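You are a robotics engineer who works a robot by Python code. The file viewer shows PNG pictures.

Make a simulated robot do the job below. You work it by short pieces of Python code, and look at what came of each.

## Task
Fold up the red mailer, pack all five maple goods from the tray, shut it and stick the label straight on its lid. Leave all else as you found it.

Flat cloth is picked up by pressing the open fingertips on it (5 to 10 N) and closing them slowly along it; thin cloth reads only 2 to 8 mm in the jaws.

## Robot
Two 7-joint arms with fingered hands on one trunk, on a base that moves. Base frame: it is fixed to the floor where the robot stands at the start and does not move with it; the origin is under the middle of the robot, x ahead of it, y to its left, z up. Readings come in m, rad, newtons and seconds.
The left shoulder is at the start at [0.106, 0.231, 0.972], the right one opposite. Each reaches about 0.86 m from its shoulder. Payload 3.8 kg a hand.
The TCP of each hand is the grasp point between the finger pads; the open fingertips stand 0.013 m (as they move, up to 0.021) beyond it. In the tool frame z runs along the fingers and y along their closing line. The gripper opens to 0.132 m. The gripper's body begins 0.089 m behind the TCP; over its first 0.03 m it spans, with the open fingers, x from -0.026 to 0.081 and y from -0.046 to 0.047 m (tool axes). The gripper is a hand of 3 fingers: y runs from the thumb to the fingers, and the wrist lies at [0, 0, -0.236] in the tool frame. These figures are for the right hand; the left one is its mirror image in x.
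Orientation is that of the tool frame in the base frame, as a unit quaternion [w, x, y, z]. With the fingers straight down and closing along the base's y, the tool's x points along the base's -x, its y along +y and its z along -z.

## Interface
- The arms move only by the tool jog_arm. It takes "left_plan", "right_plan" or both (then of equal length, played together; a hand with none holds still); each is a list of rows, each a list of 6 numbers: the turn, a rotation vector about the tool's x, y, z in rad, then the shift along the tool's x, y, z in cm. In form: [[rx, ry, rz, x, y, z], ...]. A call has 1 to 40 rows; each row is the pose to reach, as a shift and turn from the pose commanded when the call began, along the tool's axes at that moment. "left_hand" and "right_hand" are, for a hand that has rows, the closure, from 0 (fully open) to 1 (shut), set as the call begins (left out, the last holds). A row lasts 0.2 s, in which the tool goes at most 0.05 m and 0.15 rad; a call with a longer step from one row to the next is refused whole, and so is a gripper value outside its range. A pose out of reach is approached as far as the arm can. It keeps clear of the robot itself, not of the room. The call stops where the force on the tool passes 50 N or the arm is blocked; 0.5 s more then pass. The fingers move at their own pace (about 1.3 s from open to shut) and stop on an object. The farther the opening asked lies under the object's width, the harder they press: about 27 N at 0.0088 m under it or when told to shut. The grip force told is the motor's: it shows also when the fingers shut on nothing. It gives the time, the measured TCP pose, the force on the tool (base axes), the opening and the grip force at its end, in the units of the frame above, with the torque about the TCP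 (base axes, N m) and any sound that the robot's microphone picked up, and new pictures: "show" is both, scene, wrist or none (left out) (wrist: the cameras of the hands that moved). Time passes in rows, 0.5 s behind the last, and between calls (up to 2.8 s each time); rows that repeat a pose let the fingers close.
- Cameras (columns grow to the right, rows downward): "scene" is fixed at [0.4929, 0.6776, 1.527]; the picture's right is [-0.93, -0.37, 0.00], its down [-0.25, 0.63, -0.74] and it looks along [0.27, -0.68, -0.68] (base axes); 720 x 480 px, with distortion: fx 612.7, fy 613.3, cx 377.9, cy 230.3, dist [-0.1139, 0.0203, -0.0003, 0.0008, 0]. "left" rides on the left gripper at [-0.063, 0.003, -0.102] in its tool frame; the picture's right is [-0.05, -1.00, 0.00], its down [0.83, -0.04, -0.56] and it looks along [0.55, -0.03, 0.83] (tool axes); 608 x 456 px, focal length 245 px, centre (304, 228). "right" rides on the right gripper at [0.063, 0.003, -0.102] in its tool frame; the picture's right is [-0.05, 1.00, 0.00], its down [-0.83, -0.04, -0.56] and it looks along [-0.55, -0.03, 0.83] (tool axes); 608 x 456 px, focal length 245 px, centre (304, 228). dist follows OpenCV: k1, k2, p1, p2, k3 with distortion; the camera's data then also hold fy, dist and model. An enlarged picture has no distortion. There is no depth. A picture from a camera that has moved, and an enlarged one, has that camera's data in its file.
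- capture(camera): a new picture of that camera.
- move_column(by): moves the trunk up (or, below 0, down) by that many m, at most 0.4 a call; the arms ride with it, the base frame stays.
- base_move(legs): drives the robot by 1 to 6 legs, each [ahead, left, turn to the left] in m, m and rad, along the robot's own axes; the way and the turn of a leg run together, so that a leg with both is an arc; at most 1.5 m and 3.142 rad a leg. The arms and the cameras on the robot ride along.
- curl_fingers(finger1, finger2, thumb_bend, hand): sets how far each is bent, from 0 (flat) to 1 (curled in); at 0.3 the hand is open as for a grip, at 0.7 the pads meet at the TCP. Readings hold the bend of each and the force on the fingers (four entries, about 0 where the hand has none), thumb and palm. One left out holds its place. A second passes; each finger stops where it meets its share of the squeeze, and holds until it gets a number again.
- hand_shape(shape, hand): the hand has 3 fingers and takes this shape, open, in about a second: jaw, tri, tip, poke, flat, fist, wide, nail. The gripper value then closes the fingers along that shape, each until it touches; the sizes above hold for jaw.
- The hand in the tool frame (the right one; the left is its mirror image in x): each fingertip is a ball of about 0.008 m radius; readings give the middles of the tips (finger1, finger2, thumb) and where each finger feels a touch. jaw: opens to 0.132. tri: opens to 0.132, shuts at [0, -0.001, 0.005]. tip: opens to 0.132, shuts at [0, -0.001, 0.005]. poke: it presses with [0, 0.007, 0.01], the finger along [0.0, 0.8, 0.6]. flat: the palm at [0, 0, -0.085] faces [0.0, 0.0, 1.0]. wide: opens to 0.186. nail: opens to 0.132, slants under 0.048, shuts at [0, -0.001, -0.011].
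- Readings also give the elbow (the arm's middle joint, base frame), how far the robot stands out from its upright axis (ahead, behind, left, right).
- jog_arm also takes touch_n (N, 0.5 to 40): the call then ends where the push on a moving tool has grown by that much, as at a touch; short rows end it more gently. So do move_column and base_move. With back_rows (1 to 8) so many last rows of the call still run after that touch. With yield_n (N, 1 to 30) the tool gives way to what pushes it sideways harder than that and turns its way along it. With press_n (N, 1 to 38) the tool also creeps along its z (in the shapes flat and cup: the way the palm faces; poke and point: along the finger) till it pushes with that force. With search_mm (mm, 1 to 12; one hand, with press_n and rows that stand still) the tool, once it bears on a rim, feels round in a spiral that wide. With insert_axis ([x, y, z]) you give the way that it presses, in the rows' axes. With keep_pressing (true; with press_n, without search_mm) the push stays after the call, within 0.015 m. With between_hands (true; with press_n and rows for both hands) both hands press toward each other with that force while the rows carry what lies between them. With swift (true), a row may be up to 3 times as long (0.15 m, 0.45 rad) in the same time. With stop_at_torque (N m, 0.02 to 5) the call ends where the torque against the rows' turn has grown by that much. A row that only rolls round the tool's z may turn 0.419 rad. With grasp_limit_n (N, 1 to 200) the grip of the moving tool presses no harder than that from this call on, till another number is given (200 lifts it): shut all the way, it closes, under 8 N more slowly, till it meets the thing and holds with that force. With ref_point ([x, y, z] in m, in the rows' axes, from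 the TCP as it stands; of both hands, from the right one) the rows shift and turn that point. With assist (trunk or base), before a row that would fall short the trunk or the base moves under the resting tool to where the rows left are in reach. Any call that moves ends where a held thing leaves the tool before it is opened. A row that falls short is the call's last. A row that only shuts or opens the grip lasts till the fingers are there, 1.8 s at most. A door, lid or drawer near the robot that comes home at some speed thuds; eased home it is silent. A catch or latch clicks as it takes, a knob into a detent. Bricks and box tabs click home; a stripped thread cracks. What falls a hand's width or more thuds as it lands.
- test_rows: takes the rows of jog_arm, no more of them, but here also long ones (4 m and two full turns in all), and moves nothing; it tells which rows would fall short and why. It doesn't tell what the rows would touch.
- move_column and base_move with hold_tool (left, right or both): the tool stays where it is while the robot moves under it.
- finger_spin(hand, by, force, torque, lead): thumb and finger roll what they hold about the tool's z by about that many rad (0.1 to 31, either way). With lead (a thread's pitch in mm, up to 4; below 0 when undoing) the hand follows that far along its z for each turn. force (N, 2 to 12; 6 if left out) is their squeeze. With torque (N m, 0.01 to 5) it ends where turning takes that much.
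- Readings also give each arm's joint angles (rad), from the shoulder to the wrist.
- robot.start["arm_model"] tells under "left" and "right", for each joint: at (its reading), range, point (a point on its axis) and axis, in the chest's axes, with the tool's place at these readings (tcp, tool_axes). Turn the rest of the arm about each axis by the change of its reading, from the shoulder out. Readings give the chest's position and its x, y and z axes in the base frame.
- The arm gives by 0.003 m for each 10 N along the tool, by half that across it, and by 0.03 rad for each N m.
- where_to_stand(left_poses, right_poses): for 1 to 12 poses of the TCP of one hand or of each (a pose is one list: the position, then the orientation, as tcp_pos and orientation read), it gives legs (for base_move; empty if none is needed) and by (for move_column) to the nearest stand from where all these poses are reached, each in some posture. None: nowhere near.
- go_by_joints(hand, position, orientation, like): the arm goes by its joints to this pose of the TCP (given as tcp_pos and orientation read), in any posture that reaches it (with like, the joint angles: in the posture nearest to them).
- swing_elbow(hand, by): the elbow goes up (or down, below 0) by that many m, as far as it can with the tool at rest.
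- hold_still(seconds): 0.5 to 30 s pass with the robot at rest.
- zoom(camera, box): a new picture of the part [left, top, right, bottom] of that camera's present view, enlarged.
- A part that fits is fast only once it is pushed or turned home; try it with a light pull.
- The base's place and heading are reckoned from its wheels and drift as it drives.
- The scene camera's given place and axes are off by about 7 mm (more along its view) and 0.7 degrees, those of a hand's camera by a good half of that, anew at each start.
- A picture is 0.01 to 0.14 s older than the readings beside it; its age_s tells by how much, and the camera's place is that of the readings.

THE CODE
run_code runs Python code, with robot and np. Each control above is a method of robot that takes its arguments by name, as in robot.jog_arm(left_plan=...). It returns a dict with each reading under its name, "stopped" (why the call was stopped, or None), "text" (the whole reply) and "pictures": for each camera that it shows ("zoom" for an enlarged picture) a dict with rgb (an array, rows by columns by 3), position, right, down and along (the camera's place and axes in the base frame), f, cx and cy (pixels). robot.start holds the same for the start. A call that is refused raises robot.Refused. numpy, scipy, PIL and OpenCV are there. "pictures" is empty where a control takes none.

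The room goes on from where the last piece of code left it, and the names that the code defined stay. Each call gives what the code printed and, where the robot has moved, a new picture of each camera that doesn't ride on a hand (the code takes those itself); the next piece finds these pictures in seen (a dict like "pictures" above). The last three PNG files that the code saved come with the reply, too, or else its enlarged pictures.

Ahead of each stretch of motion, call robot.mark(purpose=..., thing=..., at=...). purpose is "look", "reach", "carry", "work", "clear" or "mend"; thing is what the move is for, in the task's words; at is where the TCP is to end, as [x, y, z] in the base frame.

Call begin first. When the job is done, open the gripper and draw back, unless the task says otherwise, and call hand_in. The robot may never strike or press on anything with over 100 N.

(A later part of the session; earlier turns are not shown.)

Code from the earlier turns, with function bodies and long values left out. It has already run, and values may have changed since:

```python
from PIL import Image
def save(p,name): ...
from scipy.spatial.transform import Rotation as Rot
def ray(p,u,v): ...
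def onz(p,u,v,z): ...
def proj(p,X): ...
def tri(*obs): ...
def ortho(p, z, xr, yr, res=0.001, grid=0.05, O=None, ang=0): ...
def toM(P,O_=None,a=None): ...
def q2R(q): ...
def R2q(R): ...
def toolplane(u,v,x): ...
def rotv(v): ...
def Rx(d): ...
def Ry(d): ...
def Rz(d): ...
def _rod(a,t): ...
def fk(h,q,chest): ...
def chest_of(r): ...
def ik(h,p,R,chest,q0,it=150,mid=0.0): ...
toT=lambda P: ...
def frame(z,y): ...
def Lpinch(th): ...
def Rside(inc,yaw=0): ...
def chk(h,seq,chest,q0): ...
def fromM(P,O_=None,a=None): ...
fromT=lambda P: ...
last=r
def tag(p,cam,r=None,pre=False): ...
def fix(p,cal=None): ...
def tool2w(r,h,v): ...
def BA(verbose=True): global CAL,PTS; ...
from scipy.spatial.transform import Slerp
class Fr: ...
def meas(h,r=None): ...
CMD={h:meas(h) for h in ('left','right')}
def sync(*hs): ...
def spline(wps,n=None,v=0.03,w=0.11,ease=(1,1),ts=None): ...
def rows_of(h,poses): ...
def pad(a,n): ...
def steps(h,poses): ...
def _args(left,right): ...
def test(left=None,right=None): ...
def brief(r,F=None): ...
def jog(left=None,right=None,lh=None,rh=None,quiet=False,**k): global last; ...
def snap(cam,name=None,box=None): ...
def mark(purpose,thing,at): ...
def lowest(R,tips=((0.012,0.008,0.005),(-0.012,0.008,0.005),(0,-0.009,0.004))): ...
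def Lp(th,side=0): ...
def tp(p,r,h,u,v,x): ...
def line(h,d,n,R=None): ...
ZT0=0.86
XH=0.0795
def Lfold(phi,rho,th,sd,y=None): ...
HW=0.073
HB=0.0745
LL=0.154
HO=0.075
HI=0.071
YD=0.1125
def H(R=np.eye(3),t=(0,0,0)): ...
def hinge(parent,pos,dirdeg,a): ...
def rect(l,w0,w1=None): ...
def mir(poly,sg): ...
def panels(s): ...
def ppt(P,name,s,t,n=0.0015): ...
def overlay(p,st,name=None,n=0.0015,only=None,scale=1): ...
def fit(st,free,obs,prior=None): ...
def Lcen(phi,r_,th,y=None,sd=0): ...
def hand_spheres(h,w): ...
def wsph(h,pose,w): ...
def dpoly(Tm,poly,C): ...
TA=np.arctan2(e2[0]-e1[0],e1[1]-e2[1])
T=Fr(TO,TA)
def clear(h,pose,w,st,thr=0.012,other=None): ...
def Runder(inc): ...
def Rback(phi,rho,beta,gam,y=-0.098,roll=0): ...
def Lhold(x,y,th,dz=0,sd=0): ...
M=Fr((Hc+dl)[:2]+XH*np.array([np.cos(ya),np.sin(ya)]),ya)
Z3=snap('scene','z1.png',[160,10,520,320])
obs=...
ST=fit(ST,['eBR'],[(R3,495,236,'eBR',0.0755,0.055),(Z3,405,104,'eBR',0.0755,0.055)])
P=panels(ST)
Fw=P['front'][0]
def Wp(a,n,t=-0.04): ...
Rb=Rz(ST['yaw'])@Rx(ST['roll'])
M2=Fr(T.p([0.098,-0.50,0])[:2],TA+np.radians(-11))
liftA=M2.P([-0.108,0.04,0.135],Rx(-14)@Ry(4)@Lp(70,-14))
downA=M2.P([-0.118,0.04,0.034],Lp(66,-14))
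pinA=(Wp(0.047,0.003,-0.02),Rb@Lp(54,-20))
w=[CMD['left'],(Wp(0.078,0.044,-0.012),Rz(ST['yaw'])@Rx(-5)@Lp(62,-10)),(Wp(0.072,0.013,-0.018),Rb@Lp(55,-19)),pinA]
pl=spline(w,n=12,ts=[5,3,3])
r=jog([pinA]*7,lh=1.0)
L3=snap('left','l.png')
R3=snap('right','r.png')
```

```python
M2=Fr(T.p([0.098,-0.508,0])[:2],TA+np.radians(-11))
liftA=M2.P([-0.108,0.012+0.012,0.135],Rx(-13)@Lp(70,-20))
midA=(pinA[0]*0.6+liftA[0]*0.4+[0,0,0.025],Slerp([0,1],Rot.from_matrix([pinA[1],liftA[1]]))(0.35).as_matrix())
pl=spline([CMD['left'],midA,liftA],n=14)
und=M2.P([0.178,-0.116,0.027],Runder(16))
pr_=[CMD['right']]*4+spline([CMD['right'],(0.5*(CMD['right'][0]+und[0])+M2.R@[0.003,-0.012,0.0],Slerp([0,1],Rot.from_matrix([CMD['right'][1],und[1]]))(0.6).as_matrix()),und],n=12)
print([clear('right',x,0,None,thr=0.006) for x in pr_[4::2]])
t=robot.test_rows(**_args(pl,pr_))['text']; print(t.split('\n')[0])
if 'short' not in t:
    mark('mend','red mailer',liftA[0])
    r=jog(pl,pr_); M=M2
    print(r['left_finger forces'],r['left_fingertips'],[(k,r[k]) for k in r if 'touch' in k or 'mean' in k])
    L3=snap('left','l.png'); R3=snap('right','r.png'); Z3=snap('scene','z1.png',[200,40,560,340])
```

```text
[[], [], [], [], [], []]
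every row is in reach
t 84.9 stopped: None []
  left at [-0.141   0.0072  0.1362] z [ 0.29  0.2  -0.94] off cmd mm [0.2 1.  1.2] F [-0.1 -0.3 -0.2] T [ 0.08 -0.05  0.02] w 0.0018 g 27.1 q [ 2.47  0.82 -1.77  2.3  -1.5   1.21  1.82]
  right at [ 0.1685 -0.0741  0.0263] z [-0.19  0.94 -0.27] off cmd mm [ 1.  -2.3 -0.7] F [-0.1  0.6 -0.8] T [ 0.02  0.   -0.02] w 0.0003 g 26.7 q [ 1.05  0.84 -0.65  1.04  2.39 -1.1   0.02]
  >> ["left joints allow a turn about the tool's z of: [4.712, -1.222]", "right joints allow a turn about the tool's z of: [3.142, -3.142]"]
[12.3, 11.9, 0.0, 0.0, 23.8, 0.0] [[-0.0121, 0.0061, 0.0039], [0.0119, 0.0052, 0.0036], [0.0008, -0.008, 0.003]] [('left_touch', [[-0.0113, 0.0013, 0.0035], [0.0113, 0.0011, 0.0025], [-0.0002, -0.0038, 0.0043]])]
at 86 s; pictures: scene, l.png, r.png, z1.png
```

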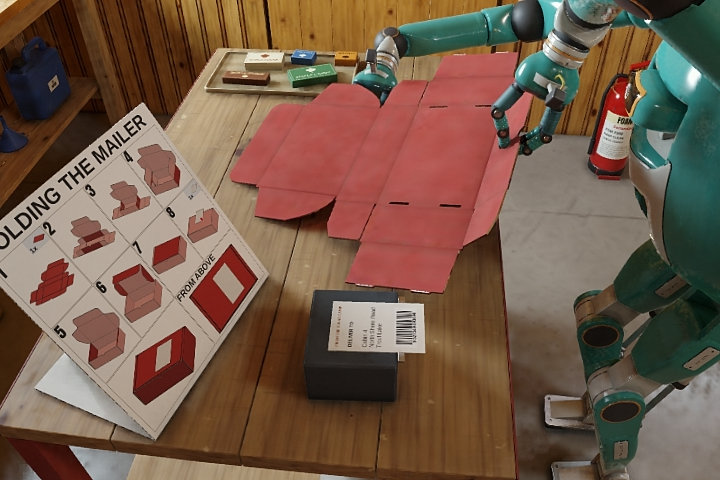

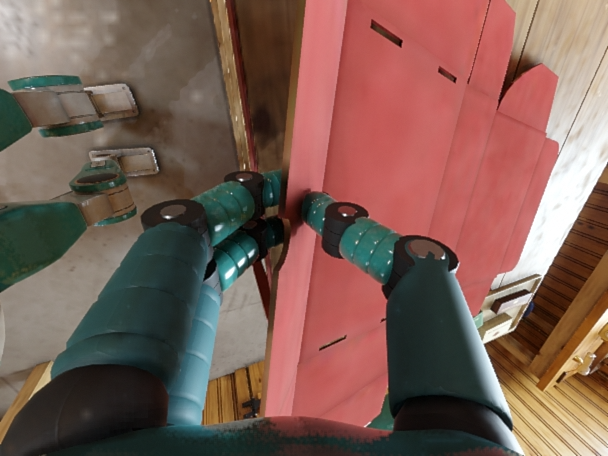

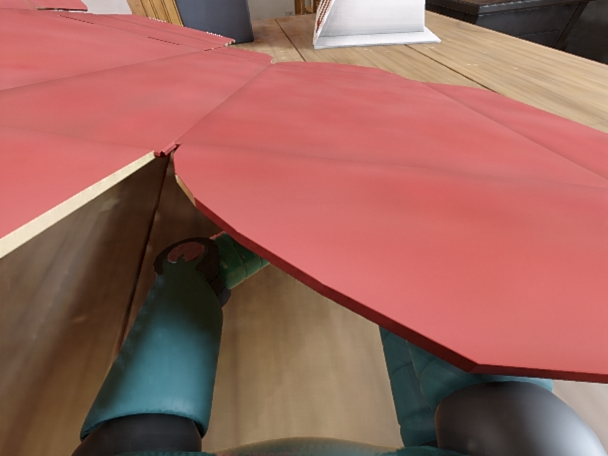

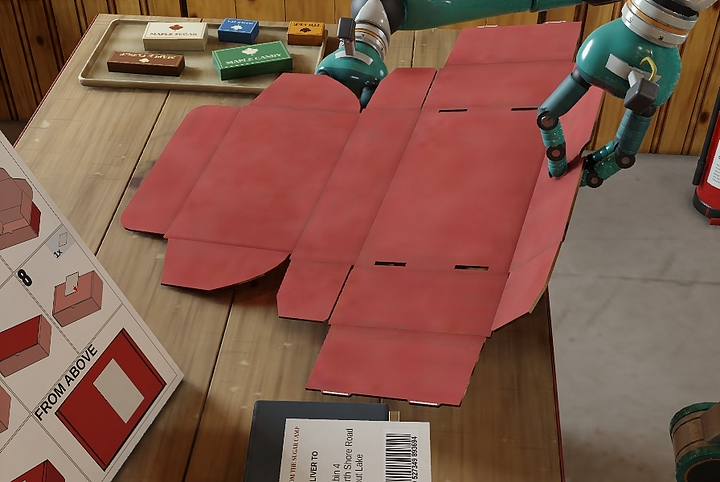

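```python
obs=[(Z3,375,264,'base',0.0583,0.1176),(Z3,406,265,'base',0.026,0.1176),(Z3,455,267,'base',-0.026,0.1176),(Z3,488,268,'base',-0.0583,0.1176),(Z3,440,111,'base',0.0583,-0.1176),(Z3,467,110,'base',0.026,-0.1176),(Z3,512,109,'base',-0.026,-0.1176),
(Z3,282,73,'dR',0.0645,0.125),(Z3,396,68,'eBR',0.0755,0.055),(Z3,161,283,'dL',0.0645,-0.125),(Z3,212,289,'dL',0.0645,-0.066),(Z3,279,316,'eBL',0.0755,-0.055),(Z3,164,237,'lid',LL,YD),(Z3,240,105,'lid',LL,-YD),(Z3,306,388,'iL',HI,-0.0737),(Z3,461,403,'iL',HI,0.0737),
(L3,371,24,'base',-0.0583,0.1176),(L3,403,43,'base',-0.026,0.1176),(L3,439,70,'base',0.026,0.1176),(L3,456,80,'base',0.0583,0.1176),(L3,320,349,'base',-0.0583,-0.1176),(L3,346,337,'base',-0.026,-0.1176),(L3,290,235,'front',HW-0.01,0),
(R3,477,365,'dR',0.0645,0.066),(R3,177,146,'back',HB,-0.1125),(Z3,530,312,'eFL',0.0755,0.055),(Z3,493,329,'eFL',0.0755,0.0075)]
ST=fit(dict(ST,x=M.O[0],y=M.O[1],z=0.07,pitch=10,roll=-10,front=48,yaw=5,eBR=0,oL=0,oR=0),['x','y','z','yaw','pitch','roll','front','back','lid'],obs)
overlay(Z3,ST,'z1.png')
P=panels(ST)
for a in [('base',-XH,0),('base',0,0),('back',HB,-0.1125),('lid',0.03,-0.1125),('dR',0.0645,0.066),('tuck',0.068,0.088),('dL',0.0645,-0.125)]: print(a,M.inv(ppt(P,*a,-0.0015)))
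print(clear('right',meas('right'),0,ST),np.linalg.inv(P['front'][0])@np.r_[meas('left')[0],1],ST['yaw']-np.degrees(M.a))
```

```text
{'x': 0.6811, 'y': -0.1362, 'z': 0.0815, 'yaw': -0.2, 'pitch': 14.3, 'roll': -10.3, 'front': 38.8, 'back': 4.9, 'lid': 1.2} res mm [ 0.3 -1.  -0.6 -0.7  0.7 -0.5  0.2 -0.1 -1.   0.3 -0.8  0.5 -0.6  0.2  1.5  0.2  0.9  0.5 -1.   0.6 -2.3  1.5 -0.5 -0.6 -1.2 -0.7  3.3 -0.3  0.3  1.5 -0.2
  2.7  0.3 -1.3 -0.9  0.2 -0.4 -1.8  0.   0.3 -0.6  1.6  0.1  1.  -0.1  2.8  0.6  2.8  2.  -0.5  0.1 -0.3  1.2  1.8]
('base', -0.0795, 0) [-0.0822  0.0051  0.1012]
('base', 0, 0) [-0.0056 -0.0023  0.0816]
('back', 0.0745, -0.1125) [ 0.1388 -0.1264  0.069 ]
('lid', 0.03, -0.1125) [ 0.1684 -0.1286  0.0646]
('dR', 0.0645, 0.066) [ 0.2006 -0.1948  0.0706]
('tuck', 0.068, 0.088) [0.368  0.0539 0.0021]
('dL', 0.0645, -0.125) [0.2768 0.1488 0.0007]
[('lid', 'f1_m', 7), ('dR', 'f1_p', -2), ('table', 'box', 5)] [ 0.045  -0.0121  0.0002  1.    ] -5.5242550413893
at 86 s; pictures: z1.png
```

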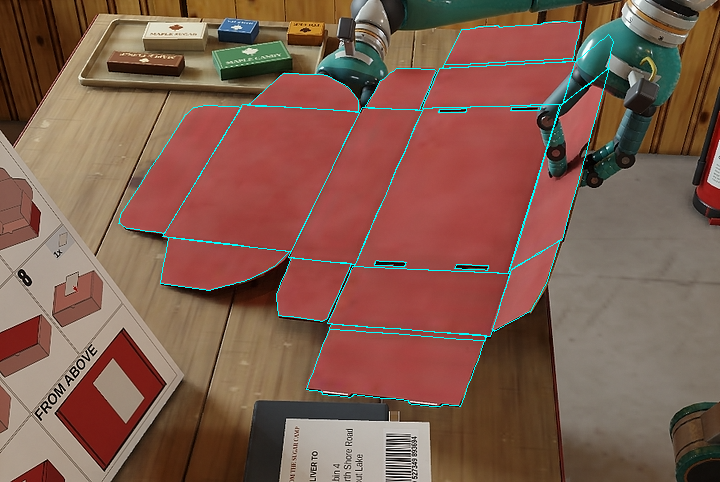

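```python
downA=M.P([-0.114,0.018,0.034],Rz(2)@Lp(68,-20))
mark('carry','red mailer',downA[0])
r=jog(spline([CMD['left'],downA],n=9),quiet=True)
r=jog([downA]*5,lh=0.3)
L3=snap('left','l.png'); R3=snap('right','r.png'); Z3=snap('scene','z1.png',[200,40,560,340])
```

```text
>> ["left joints allow a turn about the tool's z of: [5.061, -0.873]"]
t 90.7 stopped: None []
  left at [-0.1166  0.0201  0.0331] z [ 0.34  0.36 -0.87] off cmd mm [-2.6  2.1 -0.9] F [0.8 0.4 0. ] T [ 0.01 -0.   -0.04] w 0.0885 g 0.1 q [ 2.36  0.43 -1.93  2.2  -1.68  1.29  2.11]
  right at [ 0.1785 -0.1184  0.0263] z [ 0.    0.96 -0.27] off cmd mm [ 0.5 -2.4 -0.7] F [ 0.4 -0.9 -1.3] T [0.03 0.02 0.01] w 0.0003 g 26.7 q [ 1.06  0.85 -0.67  1.04  2.42 -1.09  0.  ]
  >> ["left joints allow a turn about the tool's z of: [5.061, -0.873]"]
at 91 s; pictures: scene, l.png, r.png, z1.png
```

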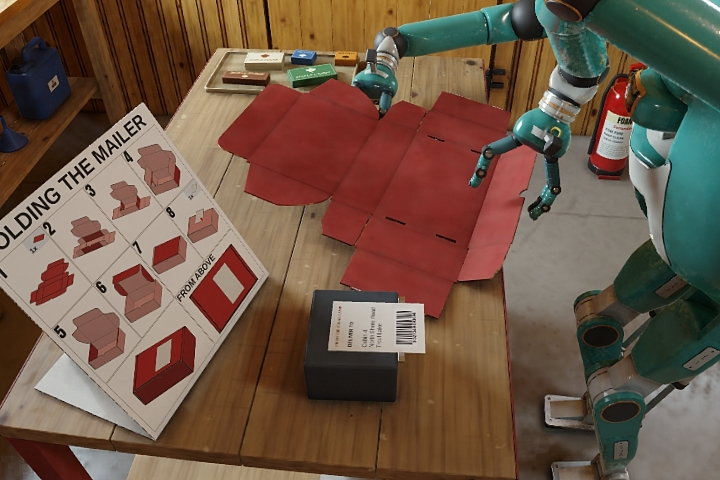

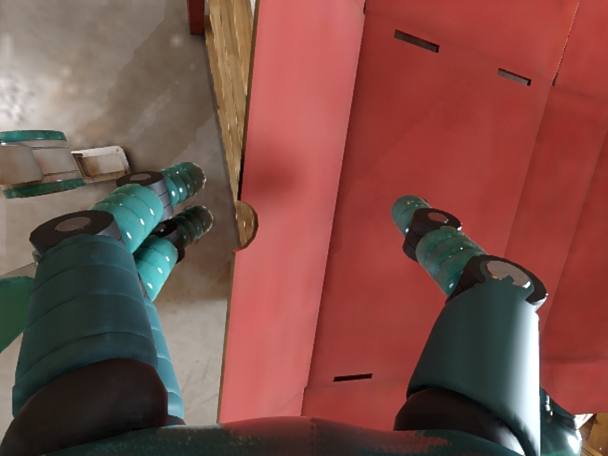

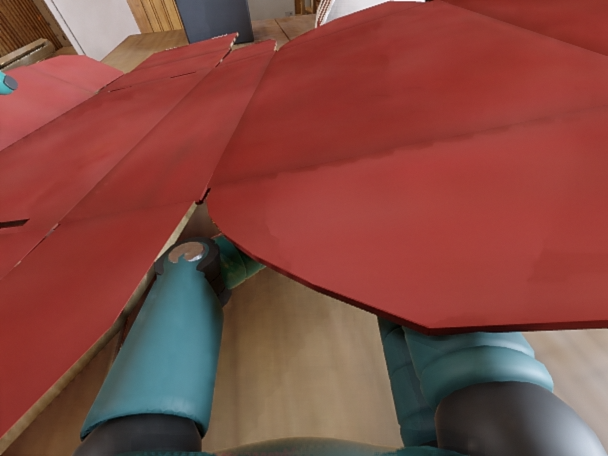

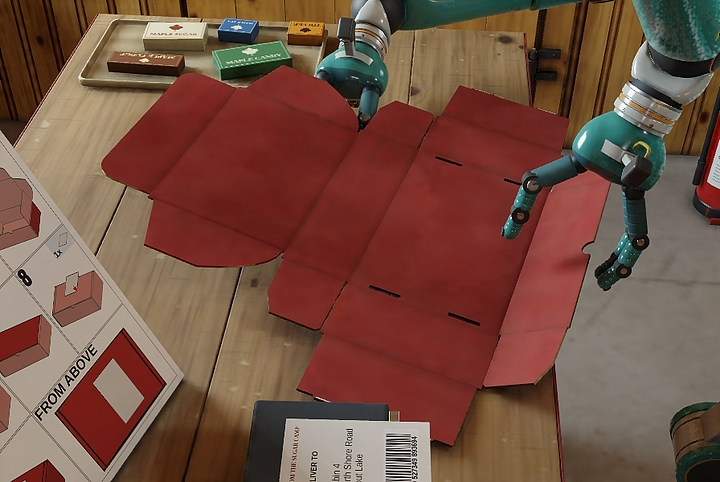

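```python
obs=[(Z3,370,286,'base',0.0583,0.1176),(Z3,400,297,'base',0.026,0.1176),(Z3,448,314,'base',-0.026,0.1176),(Z3,480,325,'base',-0.0583,0.1176),(Z3,436,157,'base',0.0583,-0.1176),(Z3,462,166,'base',0.026,-0.1176),(Z3,504,179,'base',-0.026,-0.1176),
(Z3,397,101,'eBR',0.0755,0.055),(Z3,145,244,'dL',0.0645,-0.125),(Z3,197,265,'dL',0.0645,-0.066),(Z3,269,311,'eBL',0.0755,-0.055),(Z3,148,195,'lid',LL,YD),(Z3,238,88,'lid',LL,-YD),(Z3,297,388,'iL',HI,-0.0737),(Z3,452,443,'iL',HI,0.0737),(Z3,460,85,'iR',HI,0.0737),(Z3,569,119,'iR',HI,-0.0737),
(L3,395,33,'base',-0.0583,0.1176),(L3,438,49,'base',-0.026,0.1176),(L3,499,72,'base',0.026,0.1176),(L3,531,83,'base',0.0583,0.1176),(L3,334,379,'base',-0.0583,-0.1176),(L3,372,376,'base',-0.026,-0.1176),(L3,258,224,'front',HW-0.01,0),(L3,238,202,'front',HW,-0.01),
(R3,209,188,'back',HB,-0.1125),(Z3,534,383,'eFL',0.0755,0.055),(Z3,484,385,'eFL',0.0755,0.0075),(Z3,570,326,'front',HW,-0.1218)]
ST=fit(dict(ST,z=0.02,pitch=-12,roll=0),['x','y','z','yaw','pitch','roll','front','back','lid'],obs)
overlay(Z3,ST,'z1.png')
P=panels(ST); Hc=ppt(P,'base',-XH,0,0); ya=np.radians(ST['yaw'])
M=Fr(Hc[:2]+XH*np.array([np.cos(ya),np.sin(ya)]),ya); print('T',T.inv(M.O),ST['yaw']-np.degrees(TA))
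for a in [('base',-XH,0),('base',0,0),('back',HB,-0.1125),('front',HW,0)]: print(a,M.inv(ppt(P,*a,-0.0015)))
print(M.inv(meas('right')[0]),M.inv(meas('left')[0]))
hold=Lhold(0.004,0.02,56)
up=(CMD['left'][0]+M.R@[0.0,0,0.055],M.R@Lp(76,-12))
pl1=spline([CMD['left'],up,M.P([-0.06,0.02,0.105],Lp(70,-5))],n=9,ease=(1,0))
pl2=spline([pl1[-1],Lhold(-0.015,0.02,60,0.075),Lhold(0.002,0.02,56,0.032)],n=9,ease=(0,1))
for x in pl1: print(M.inv(x[0]),clear('left',x,0.088,ST,thr=0.02))
for i,x in enumerate(pl2): print(M.inv(x[0]),clear('left',x,max(0,0.088-0.012*i),ST,thr=0.02))
test(pl1+pl2+[hold])
```

```text
{'x': 0.6824, 'y': -0.1343, 'z': 0.016, 'yaw': 1.6, 'pitch': -7.9, 'roll': -1.8, 'front': 34.0, 'back': 4.3, 'lid': -1.8} res mm [-0.6 -0.8 -0.4 -1.3  0.7 -1.3 -0.4 -1.6 -0.6 -0.5 -0.4 -1.2  0.3 -0.3 -1.3 -1.  -1.4 -0.1  0.6 -0.2  0.4 -2.   0.7  1.4  1.8 -0.6 -1.2  3.7 -1.   5.7 -1.4
  0.2  1.   0.6  0.1 -0.3  0.4 -0.3 -0.7 -1.2 -0.6 -0.3 -0.6  0.1 -0.9 -0.6 -1.   1.   0.5  0.6  0.5  1.   0.5  0.   2.3  1.4 -0.7  0. ]
T [ 0.095  -0.5078  0.    ] -14.669371564142745
('base', -0.0795, 0) [-0.0793 -0.      0.0051]
('base', 0, 0) [-0.0005 -0.      0.016 ]
('back', 0.0745, -0.1125) [ 0.1507 -0.1123  0.0461]
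('front', 0.073, 0) [-0.1457  0.0012  0.0373]
[ 0.1887 -0.1062  0.0263] [-0.1147  0.0132  0.0331]
[-0.112   0.0112  0.0414] [('front', 'f2_d', 12)]
[-0.112   0.0112  0.0547] [('front', 'f2_tip', 6)]
[-0.112   0.0112  0.0682] [('front', 'f2_tip', 7)]
[-0.112   0.0112  0.0794] [('front', 'f2_tip', 16)]
[-0.112   0.0112  0.0878] []
[-0.1086  0.0118  0.0939] []
[-0.0969  0.0138  0.0992] []
[-0.0797  0.0167  0.1032] []
[-0.06   0.02   0.105] []
[-0.0476  0.02    0.1038] []
[-0.0364  0.02    0.1008] []
[-0.0268  0.02    0.0963] []
[-0.0189  0.02    0.091 ] []
[-0.0128  0.02    0.0845] []
[-0.0075  0.02    0.0745] []
[-0.0032  0.02    0.062 ] []
[-0.0009  0.02    0.0516] [('base', 'f2_tip', 16)]
[-0.     0.02   0.046] [('base', 'f2_tip', 16)]
left 19 rows, max step 0.032 m 0.053 rad
every row is in reach
left fingertips at the last pose, as now bent (base frame): [[0.642, -0.103, 0.84], [0.643, -0.127, 0.84], [0.732, -0.112, 0.902]]
at 94 s; pictures: scene, z1.png
```

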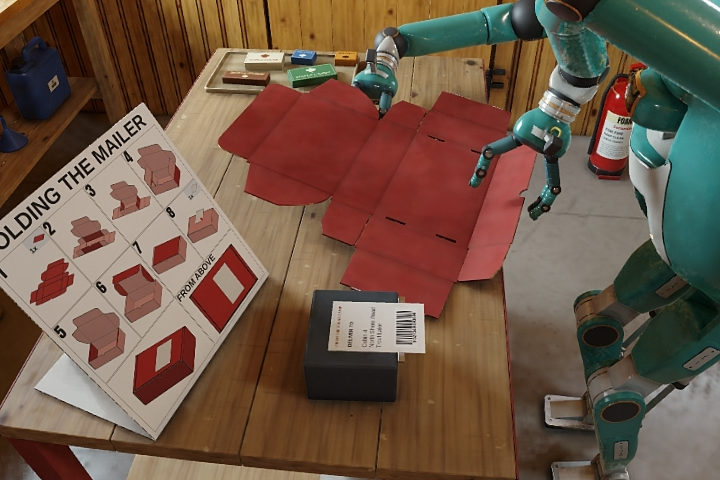

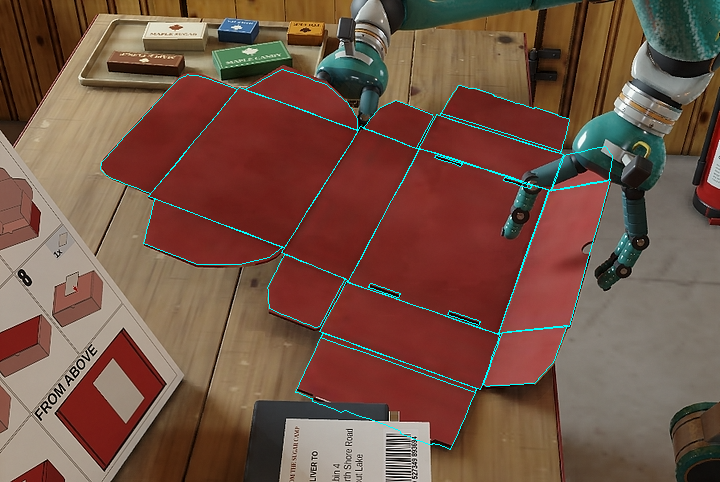

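```python
up=(CMD['left'][0]+M.R@[-0.006,0,0.055],M.R@Lp(77,-12))
pl1=spline([CMD['left'],(CMD['left'][0]+M.R@[-0.007,0,0.018],M.R@Lp(72,-17)),up,M.P([-0.06,0.02,0.105],Lp(70,-5))],n=9,ease=(1,0))
t=robot.test_rows(**_args(pl1+pl2,None))['text']; print(t.split('\n')[0],[clear('left',x,0.088,ST,thr=0.02) for x in pl1[:5]])
if 'short' not in t:
    mark('reach','base of the red mailer',hold[0])
    r=jog(pl1,quiet=True); r=jog(pl2,lh=1.0)
    L3=snap('left'); Z3=snap('scene',None,[200,40,560,340]); overlay(Z3,ST,'z1.png'); overlay(L3,ST,'l.png'); print(r['left_fingertips'])
```

```text
every row is in reach [[('front', 'f2_m', 16)], [('front', 'f1_tip', 17)], [('front', 'f2_tip', 14)], [('front', 'f2_tip', 15)], []]
  >> ["left joints allow a turn about the tool's z of: [4.538, -1.396]"]
t 100.4 stopped: None []
  left at [0.0015 0.0204 0.0461] z [ 0.56  0.   -0.83] off cmd mm [1.5 0.4 0.1] F [-0.5  0.  -0.1] T [ 0.02  0.02 -0.01] w 0.0367 g 0.0 q [ 2.18  0.78 -1.93  2.18 -2.21  1.03  1.88]
  right at [ 0.1888 -0.1061  0.0262] z [-0.06  0.96 -0.27] off cmd mm [ 0.8 -2.3 -0.8] F [ 0.1  0.5 -1.3] T [ 0.01  0.02 -0.01] w 0.0003 g 27.0 q [ 1.06  0.85 -0.67  1.04  2.42 -1.09  0.  ]
  >> ["left joints allow a turn about the tool's z of: [5.76, -2.269]"]
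[[-0.012, 0.0252, 0.005], [0.0125, 0.0246, 0.0044], [0.0002, -0.0285, 0.0031]]
at 101 s; pictures: scene, z1.png, l.png
```

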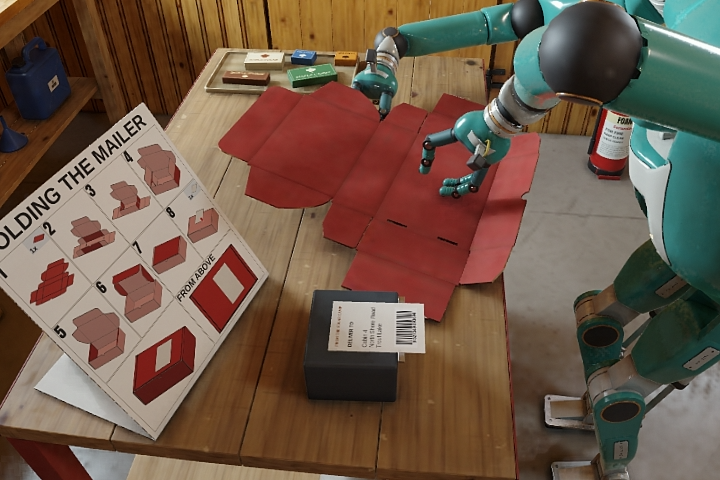

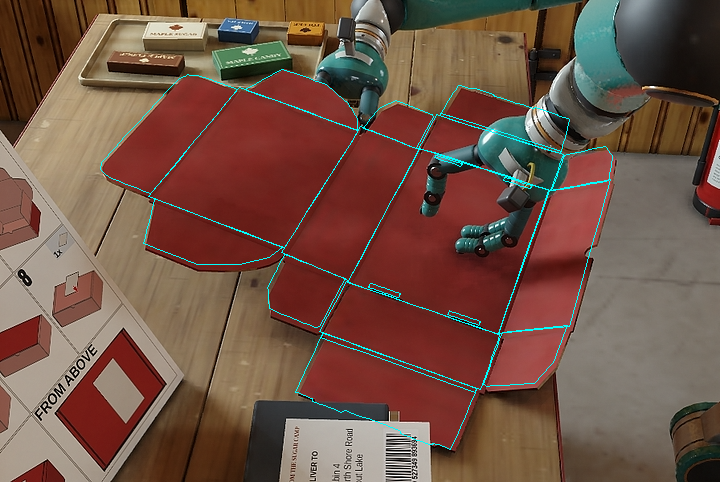

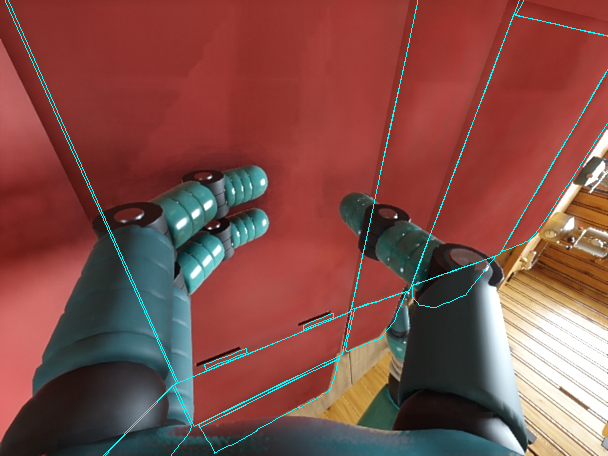

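```python
M=Fr(M.p([-0.004,0,0])[:2],M.a)
hold=Lhold(0.006,0.02,56,-0.006)
pl3=spline([CMD['left'],Lhold(0.006,0.02,56,0.002),hold],n=9,ts=[3,1.5])
pr3=[CMD['right']]*2+spline([CMD['right'],Rback(32,0.108,-9,3,-0.104)],n=7)
mark('work','back wall of the red mailer',Rback(122,0.09,15,12,-0.104)[0])
r=jog([CMD['left']]+pl3+[pl3[-1]]*2,[CMD['right']]+pr3)
print(r['left_finger forces'],r['right_finger forces'],r['left_fingertips'],[(k,r[k]) for k in r if 'touch' in k or 'mean' in k])
SF=dict(ST,x=M.O[0],y=M.O[1],z=0,pitch=0,roll=0,front=30,back=0,lid=0)
L3=snap('left'); R3=snap('right'); Z3=snap('scene',None,[220,20,560,340]); st=dict(SF,back=36,lid=0)
overlay(Z3,st,'z1.png'); overlay(L3,st,'l.png'); overlay(R3,st,'r.png')
```

```text
t 103.6 stopped: None []
  left at [0.003 0.019 0.013] z [ 0.56 -0.   -0.83] off cmd mm [-1. -1.  5.] F [-1.7 -1.5 11.2] T [ 0.01  0.23 -0.03] w 0.0001 g 27.2 q [ 2.09  0.74 -1.94  2.15 -2.31  1.04  1.92]
  right at [ 0.1833 -0.1111  0.0412] z [ 0.04  0.99 -0.15] off cmd mm [ 1.1 -1.7  0. ] F [ 2.4 -0.6 -2.2] T [0.05 0.07 0.01] w 0.0003 g 26.7 q [ 0.89  0.83 -0.48  1.21  2.38 -0.98 -0.5 ]
  >> ["left joints allow a turn about the tool's z of: [5.76, -2.094]", "right joints allow a turn about the tool's z of: [3.665, -2.618]"]
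[4.6, 5.8, 0.0, 0.0, 0.1, 0.0] [2.3, 0.0, 0.1, 0.1, 0.0, 0.1] [[-0.0121, -0.0012, 0.0026], [0.0118, -0.0008, 0.0028], [0.0004, -0.0029, 0.0025]] [('left_mean force', [-2.56, -1.08, 10.44]), ('left_touch', [[-0.0119, 0.021, -0.0038], [0.0126, 0.0217, -0.0036], None]), ('right_mean force', [1.93, 0.58, -1.64]), ('right_touch', [[0.0191, 0.0168, -0.0093], None, None])]
at 104 s; pictures: scene, z1.png, l.png, r.png
```

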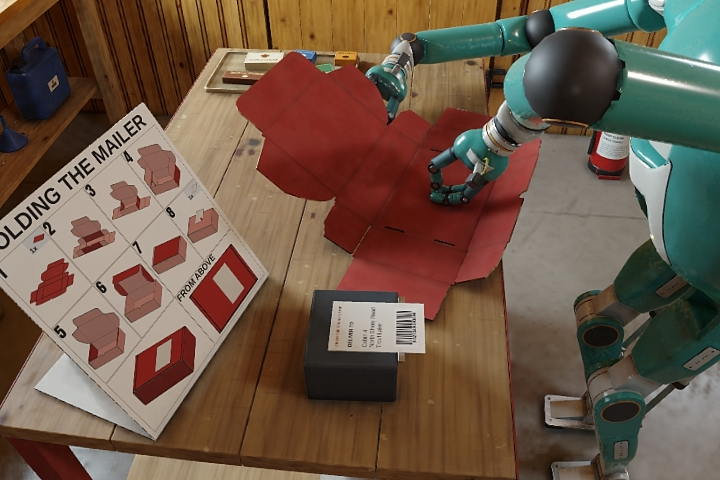

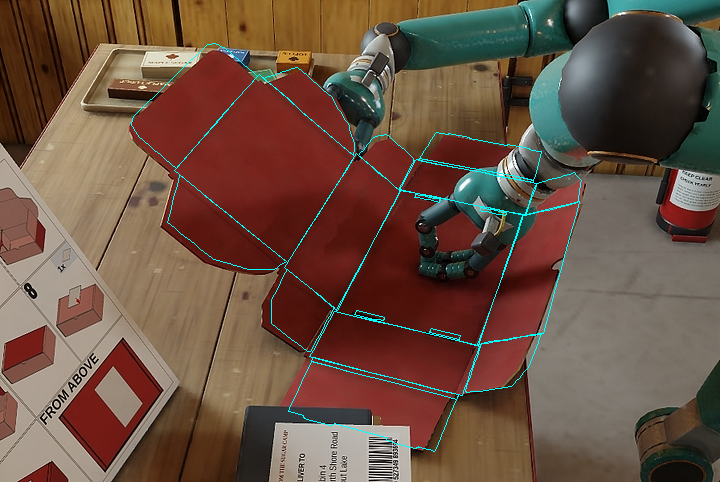

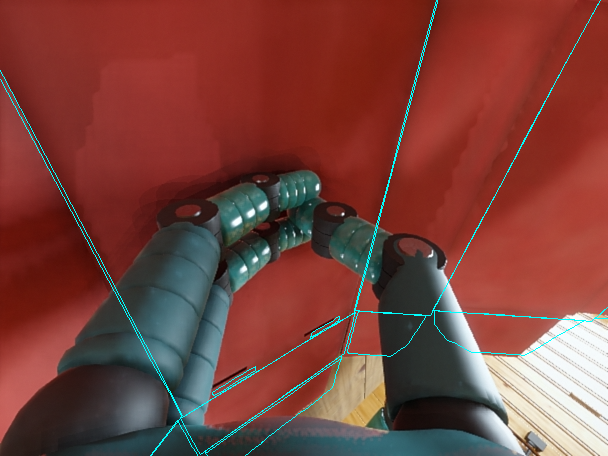

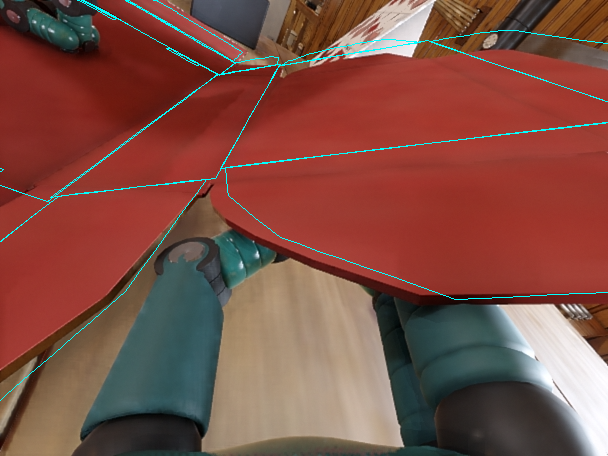

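```python
obs=[(Z3,352,310,'base',0.0583,0.1176),(Z3,381,317,'base',0.026,0.1176),(Z3,426,331,'base',-0.026,0.1176),(Z3,457,339,'base',-0.0583,0.1176),(Z3,431,449,'iL',HI,0.0737),(Z3,436,134,'iR',HI,0.0737),(Z3,261,322,'eBL',0.0755,-0.055),(Z3,160,226,'dL',0.0645,-0.125),(Z3,172,177,'lid',LL,YD),
(L3,213,387,'base',-0.0583,-0.1176),(L3,246,368,'base',-0.026,-0.1176),(L3,305,334,'base',0.026,-0.1176),(L3,338,316,'base',0.0583,-0.1176),(R3,212,183,'back',HB,-0.1125),(Z3,513,386,'eFL',0.0755,0.055),(Z3,556,263,'front',HW-0.01,0)]
ST=fit(dict(SF,back=33),['x','y','yaw','front','back','lid'],obs)
M=Fr([ST['x'],ST['y']],np.radians(ST['yaw'])); print(M.inv(meas('right')[0]),M.inv(meas('left')[0]))
YB=-0.105
arc=[(50,0.104,4,10),(65,0.099,12,14),(90,0.094,15,14)]
pr_=[CMD['right']]+spline([CMD['right']]+[Rback(*a,YB) for a in arc],n=15)
pl=line('left',[0,0,-0.0045],2)
for a in arc: print(clear('right',Rback(*a,YB),0,dict(ST,back=a[0],lid=2),other=(pl[-1],0)))
t=robot.test_rows(**_args(pl,pr_))['text']; print(t.split('\n')[0])
if 'short' not in t:
    r=jog(pl,pr_+[pr_[-1]]*2)
    print(r['left_finger forces'],r['right_finger forces'],[(k,r[k]) for k in r if 'touch' in k or 'mean' in k])
    L3=snap('left'); R3=snap('right'); Z3=snap('scene',None,[240,0,600,340]); st=dict(ST,back=90,lid=0)
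    overlay(Z3,st,'z1.png'); overlay(L3,st,'l.png'); overlay(R3,st,'r.png')
```

```text
{'x': 0.6805, 'y': -0.1338, 'yaw': 0.9, 'front': 31.0, 'back': 31.4, 'lid': 1.9} res mm [ 1.4  1.9  0.4  1.9  1.7 -0.7 -0.  -1.5 -1.5  1.9  2.5 -1.9  5.5  1.7  0.9  0.8 -4.4 -1.3 -0.5  5.6  8.4  0.   5.7  1.2  1.1  2.8  5.8 -0.4 -5.9  0.3 -4.1
  1. ]
[ 0.1834 -0.1094  0.0412] [0.0014 0.0185 0.013 ]
[('lid', 'f1_tip', 1), ('dR', 'f1_d', 1)]
[('lid', 'f1_tip', 1), ('dR', 'f1_d', 2)]
[('lid', 'f1_tip', 1), ('dR', 'f1_d', 2)]
every row is in reach
t 110.2 stopped: None []
  left at [-0.0006  0.019   0.0106] z [ 0.56  0.01 -0.83] off cmd mm [-3.  -0.5  7.1] F [-4.9  0.3 17.1] T [0.05 0.25 0.  ] w 0.0001 g 11.9 q [ 2.09  0.74 -1.94  2.16 -2.31  1.05  1.92]
  right at [ 0.1016 -0.107   0.0969] z [-0.25  0.94 -0.23] off cmd mm [ 0.1 -1.7  0.6] F [2.4 1.4 0.8] T [ 0.01 -0.    0.01] w 0.0003 g 26.9 q [ 0.88  0.86 -0.34  1.43  2.21 -1.25 -1.29]
  >> ["left joints allow a turn about the tool's z of: [5.76, -2.094]", "right joints allow a turn about the tool's z of: [4.712, -1.745]"]
[7.0, 6.7, 0.1, 0.1, 0.1, 0.1] [0.0, 0.0, 0.0, 0.0, 0.1, 0.0] [('left_mean force', [-4.39, -0.1, 17.95]), ('left_touch', [[-0.0117, 0.0205, -0.0028], [0.0121, 0.0204, -0.0035], None]), ('right_mean force', [2.41, 0.81, 1.01])]
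at 111 s; pictures: scene, z1.png, l.png, r.png
```

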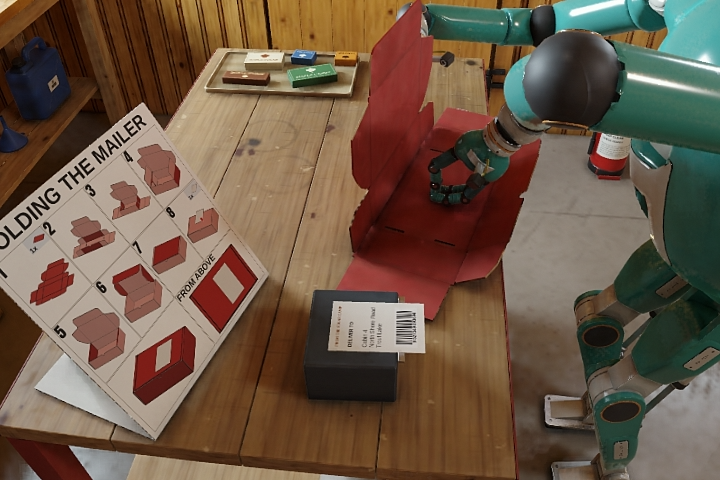

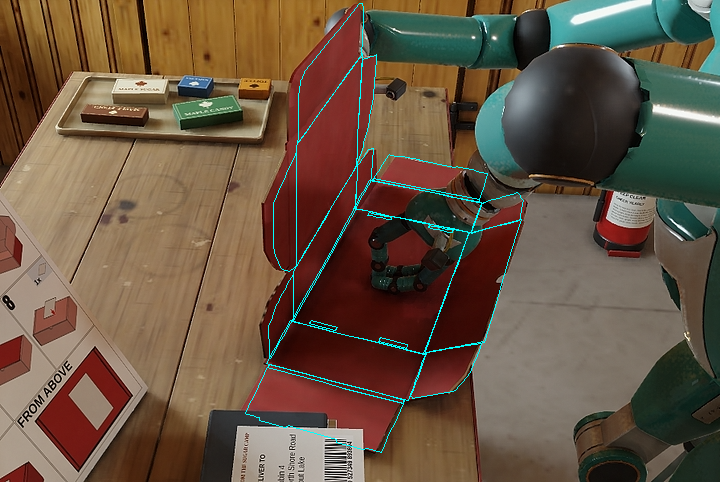

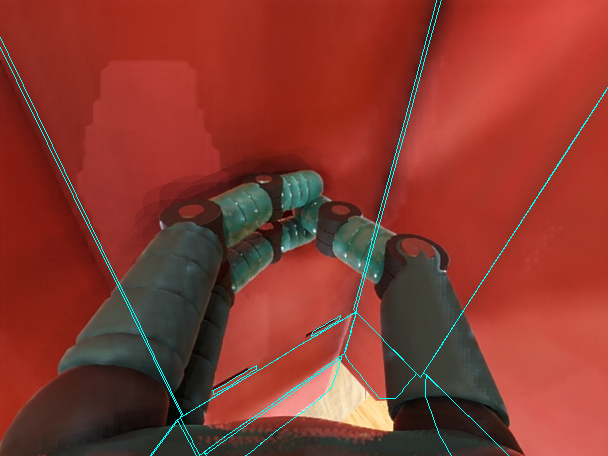

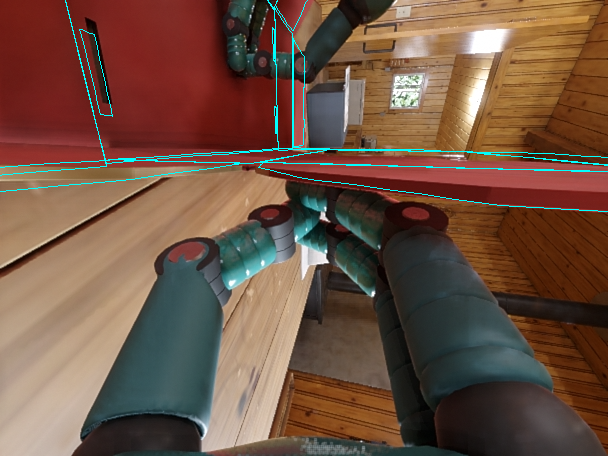

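```python
q,e,ptsL=ik('left',*meas('left'),chest_of(last),last['left_joint angles']); print('wrist',M.inv(ptsL[5]),'elbow',M.inv(ptsL[3]))
def armclear(h,st,q=None,rad=0.05):
    q=last[h+'_joint angles'] if q is None else q
    _,_,pt,_=fk(h,q,chest_of(last)); C=np.array([pt[5]+(pt[3]-pt[5])*t for t in np.linspace(0,1,10)]+[pt[3]+(pt[1]-pt[3])*t for t in np.linspace(0,1,8)])
    return min((round(1000*(dpoly(Tm,poly,C).min()-rad)),k) for k,(Tm,poly) in panels(st).items())
for b in (115,120,125,130):
    st=dict(ST,back=b,lid=5); print(b,clear('left',meas('left'),0,st,thr=0.025),armclear('left',st),clear('right',Rback(b+1,0.09,15,12,YB),0,st,other=(meas('left'),0)))
```

```text
wrist [-0.1335  0.0171  0.206 ] elbow [-0.1754  0.2568  0.3798]
115 [('base', 'f1_tip', -3), ('front', 'f1_m', 25), ('table', 'f1_tip', 0)] (29, 'tuck') [('back', 'f1_tip', 9), ('lid', 'f1_tip', 0), ('dR', 'f1_d', 1)]
120 [('base', 'f1_tip', -3), ('front', 'f1_m', 25), ('lid', 'body', 17), ('tuck', 'wrist', 18), ('table', 'f1_tip', 0)] (5, 'tuck') [('back', 'f1_tip', 9), ('lid', 'f1_tip', 0), ('dR', 'f1_d', 1)]
125 [('base', 'f1_tip', -3), ('front', 'f1_m', 25), ('back', 'th_m', 21), ('lid', 'body', 0), ('tuck', 'wrist', -8), ('table', 'f1_tip', 0)] (-19, 'tuck') [('back', 'f1_tip', 9), ('lid', 'f1_tip', 0), ('dR', 'f1_d', 1)]
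130 [('base', 'f1_tip', -3), ('front', 'f1_m', 25), ('back', 'th_m', 15), ('lid', 'body', -16), ('dL', 'cam', 24), ('tuck', 'wrist', -33), ('table', 'f1_tip', 0)] (-40, 'tuck') [('back', 'f1_tip', 9), ('lid', 'f1_tip', 0), ('dR', 'f1_d', 1)]
at 111 s; pictures: none, as the robot has not moved
```

```python
arc=[(98,0.082,16,20),(110,0.069,17,27),(123,0.066,18,28)]
for a in arc: print(clear('right',Rback(*a,YB),0,dict(ST,back=a[0],lid=2),other=(meas('left'),0)))
pr_=spline([CMD['right']]+[Rback(*a,YB) for a in arc],n=9)
bk=spline([pr_[-1],Rback(100,0.064,18,30,YB),Rback(78,0.062,18,30,YB)],n=7)
t=robot.test_rows(**_args(None,pr_+bk))['text']; print(t.split('\n')[0],clear('right',bk[-1],0,dict(ST,back=90)))
if 'short' not in t:
    r=jog(None,pr_+[pr_[-1]]*2)
    print([(k,r[k]) for k in r if 'touch' in k or 'mean' in k])
    R3=snap('right'); Z3=snap('scene',None,[280,0,640,340]); st=dict(ST,back=123,lid=0)
    overlay(Z3,st,'z1.png'); overlay(R3,st,'r.png')
```

```text
[('back', 'f1_tip', 3), ('lid', 'f1_tip', 0), ('dR', 'f1_d', 2)]
[('back', 'f1_tip', 0), ('eBR', 'f1_d', 8), ('lid', 'f1_d', 0), ('dR', 'f1_d', 1)]
[('back', 'f1_tip', 0), ('eBR', 'f1_d', 8), ('lid', 'f1_d', 0), ('dR', 'f1_d', 1)]
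every row is in reach []
t 115.0 stopped: None []
  left at [-0.0002  0.019   0.0106] z [ 0.56  0.01 -0.83] off cmd mm [-2.6 -0.5  7.1] F [-3.9  0.3 17.3] T [-0.03  0.29  0.04] w 0.0001 g 8.3 q [ 2.09  0.74 -1.94  2.15 -2.31  1.05  1.92]
  right at [ 0.0613 -0.106   0.071 ] z [ 0.01  0.85 -0.53] off cmd mm [ 0.3 -1.6  0.9] F [ 2.6 -1.1  1.8] T [-0.01  0.05  0.  ] w 0.0003 g 27.0 q [ 0.76  1.05 -0.4   1.94  1.72 -0.92 -1.29]
  >> ["right joints allow a turn about the tool's z of: [5.061, -1.571]"]
[('left_mean force', [-3.68, 0.11, 17.02]), ('left_touch', [[-0.0117, 0.0203, -0.0028], [0.0121, 0.0205, -0.0023], None]), ('right_mean force', [2.04, 0.06, 1.81]), ('right_touch', [[0.018, 0.0186, -0.0046], None, None])]
at 115 s; pictures: scene, z1.png, r.png
```

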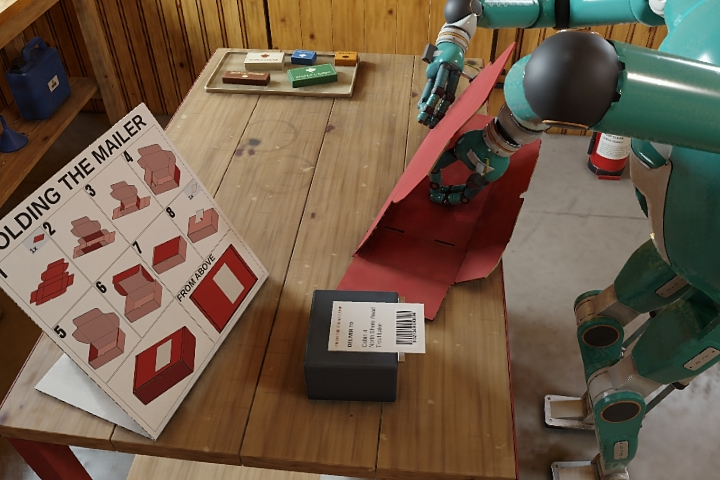

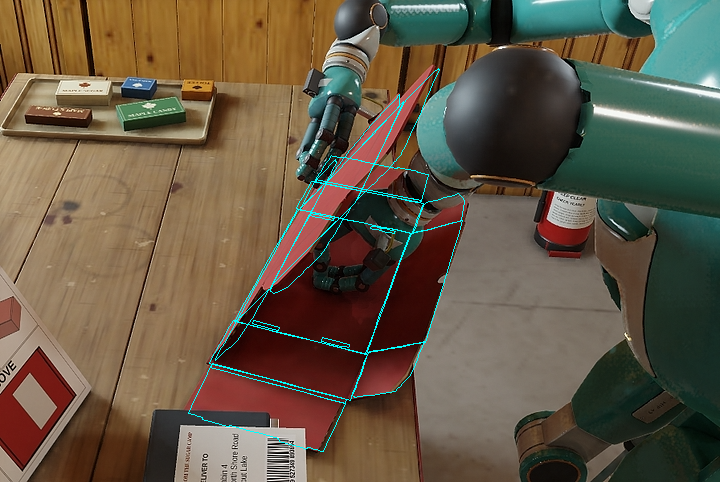

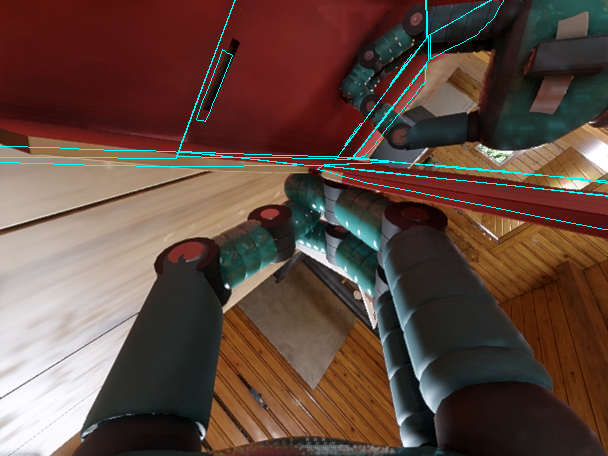

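```python
def Rear(inc,yaw=0,h='right'):
    sg=1 if h=='right' else -1
    return Rz(sg*yaw)@frame([0,sg*np.cos(np.radians(inc)),-np.sin(np.radians(inc))],[0,0,1])
pre=M.P([0.122,-0.165,0.042],Rear(33,12))
pr_=spline([CMD['right'],Rback(100,0.064,18,30,YB),Rback(80,0.060,18,31,-0.12),pre],n=10)
print([clear('right',x,0,dict(ST,back=88)) for x in pr_[-4:]],steps('right',pr_))
mark('reach','back right ear of the red mailer',pre[0])
r=jog(None,pr_)
R3=snap('right'); L3=snap('left'); Z3=snap('scene',None,[280,0,640,340]); st=dict(ST,back=90,lid=0)
overlay(Z3,st,'z1.png'); overlay(R3,st,'r.png')
```

```text
[[('back', 'f1_tip', 8), ('eBR', 'f1_tip', 8), ('lid', 'f1_d', 12), ('dR', 'f1_d', 10)], [], [], []] (np.float64(0.020507181080791182), 0.11630032244141014)
t 118.7 stopped: None []
  left at [-0.0005  0.0191  0.0103] z [ 0.56  0.01 -0.83] off cmd mm [-2.9 -0.4  6.8] F [-4.5  0.2 16.2] T [0.   0.21 0.04] w 0.0001 g 7.2 q [ 2.09  0.74 -1.94  2.16 -2.31  1.05  1.92]
  right at [ 0.1214 -0.1672  0.0412] z [-0.17  0.82 -0.54] off cmd mm [-0.6 -2.2 -0.8] F [-1.   0.1  0. ] T [ 0.02 -0.05 -0.05] w 0.0003 g 27.4 q [ 0.9   1.02 -0.45  1.45  2.04 -1.25 -1.22]
  >> ["right joints allow a turn about the tool's z of: [4.712, -1.745]"]
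at 119 s; pictures: scene, z1.png, r.png
```

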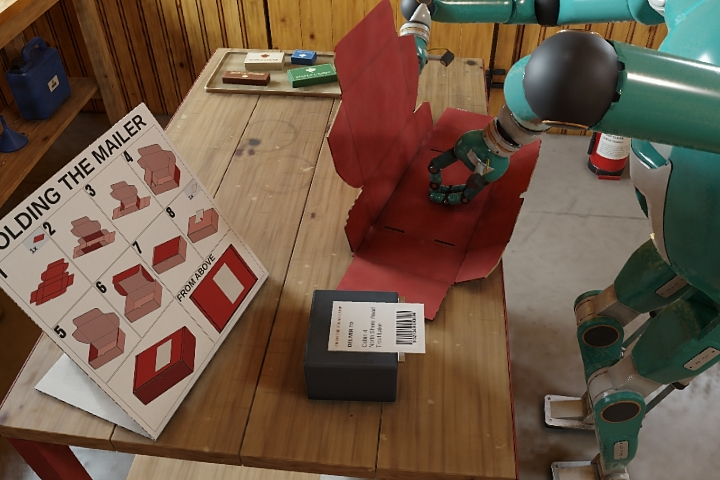

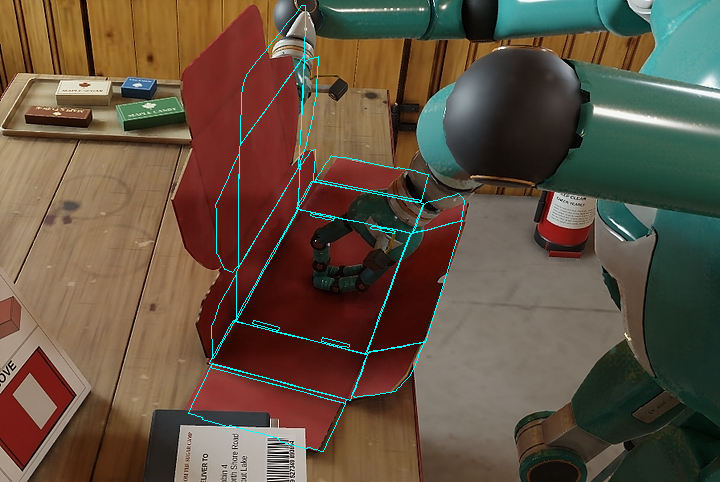

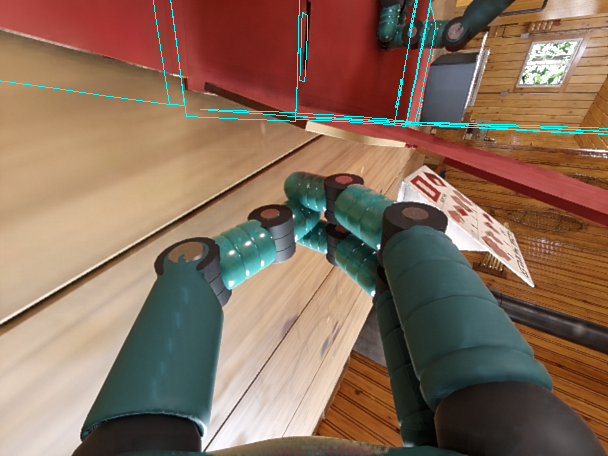

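```python
Z4=snap('scene','z1.png',[280,0,640,340]); R4=snap('right','r.png')
obs=[(Z3,171,199,'dL',0.0645,-0.125),(Z3,182,255,'dL',0.0645,-0.066),(Z3,221,270,'back',HB,0.1125),(Z3,195,326,'eBL',0.0755,-0.055),(Z3,191,147,'lid',LL,YD),(Z3,210,359,'eBL',0.0755,-0.006),(Z3,253,322,'base',0.0583,0.1176),(Z3,349,345,'base',-0.0583,0.1176),(Z3,380,450,'iL',HI,0.0737),(Z3,331,157,'iR',HI,0.0737)]
obs.pop(8)
ST=fit(dict(ST,back=78,lid=0),['x','y','yaw','back','lid'],obs+[(R3,310,2,'base',0.026,-0.1176),(R3,307,77,'base',0.0583,-0.1176),(R3,186,90,'oR',HO,0.0808)][2:])
overlay(Z4,ST,'z1.png'); overlay(R4,ST,'r.png')
a=np.asarray(Z3['rgb']).astype(float); b=np.asarray(Z4['rgb']).astype(float)
Image.fromarray(np.clip(128+2*(b-a),0,255).astype(np.uint8)).save('z3.png')
print(M.inv([ST['x'],ST['y'],ZT0]))
```

```text
{'x': 0.678, 'y': -0.1316, 'yaw': 0.1, 'back': 70.6, 'lid': 8.6} res mm [-0.2  1.6  1.5 -5.5 -2.5 -5.   0.5 -1.  -0.2 -4.1  0.2  0.4  0.1  1.4  0.2  3.7  6.2  0.2  0.5  5.5]
[-0.0024  0.0022  0.    ]
at 122 s; pictures: z1.png, r.png, z3.png
```

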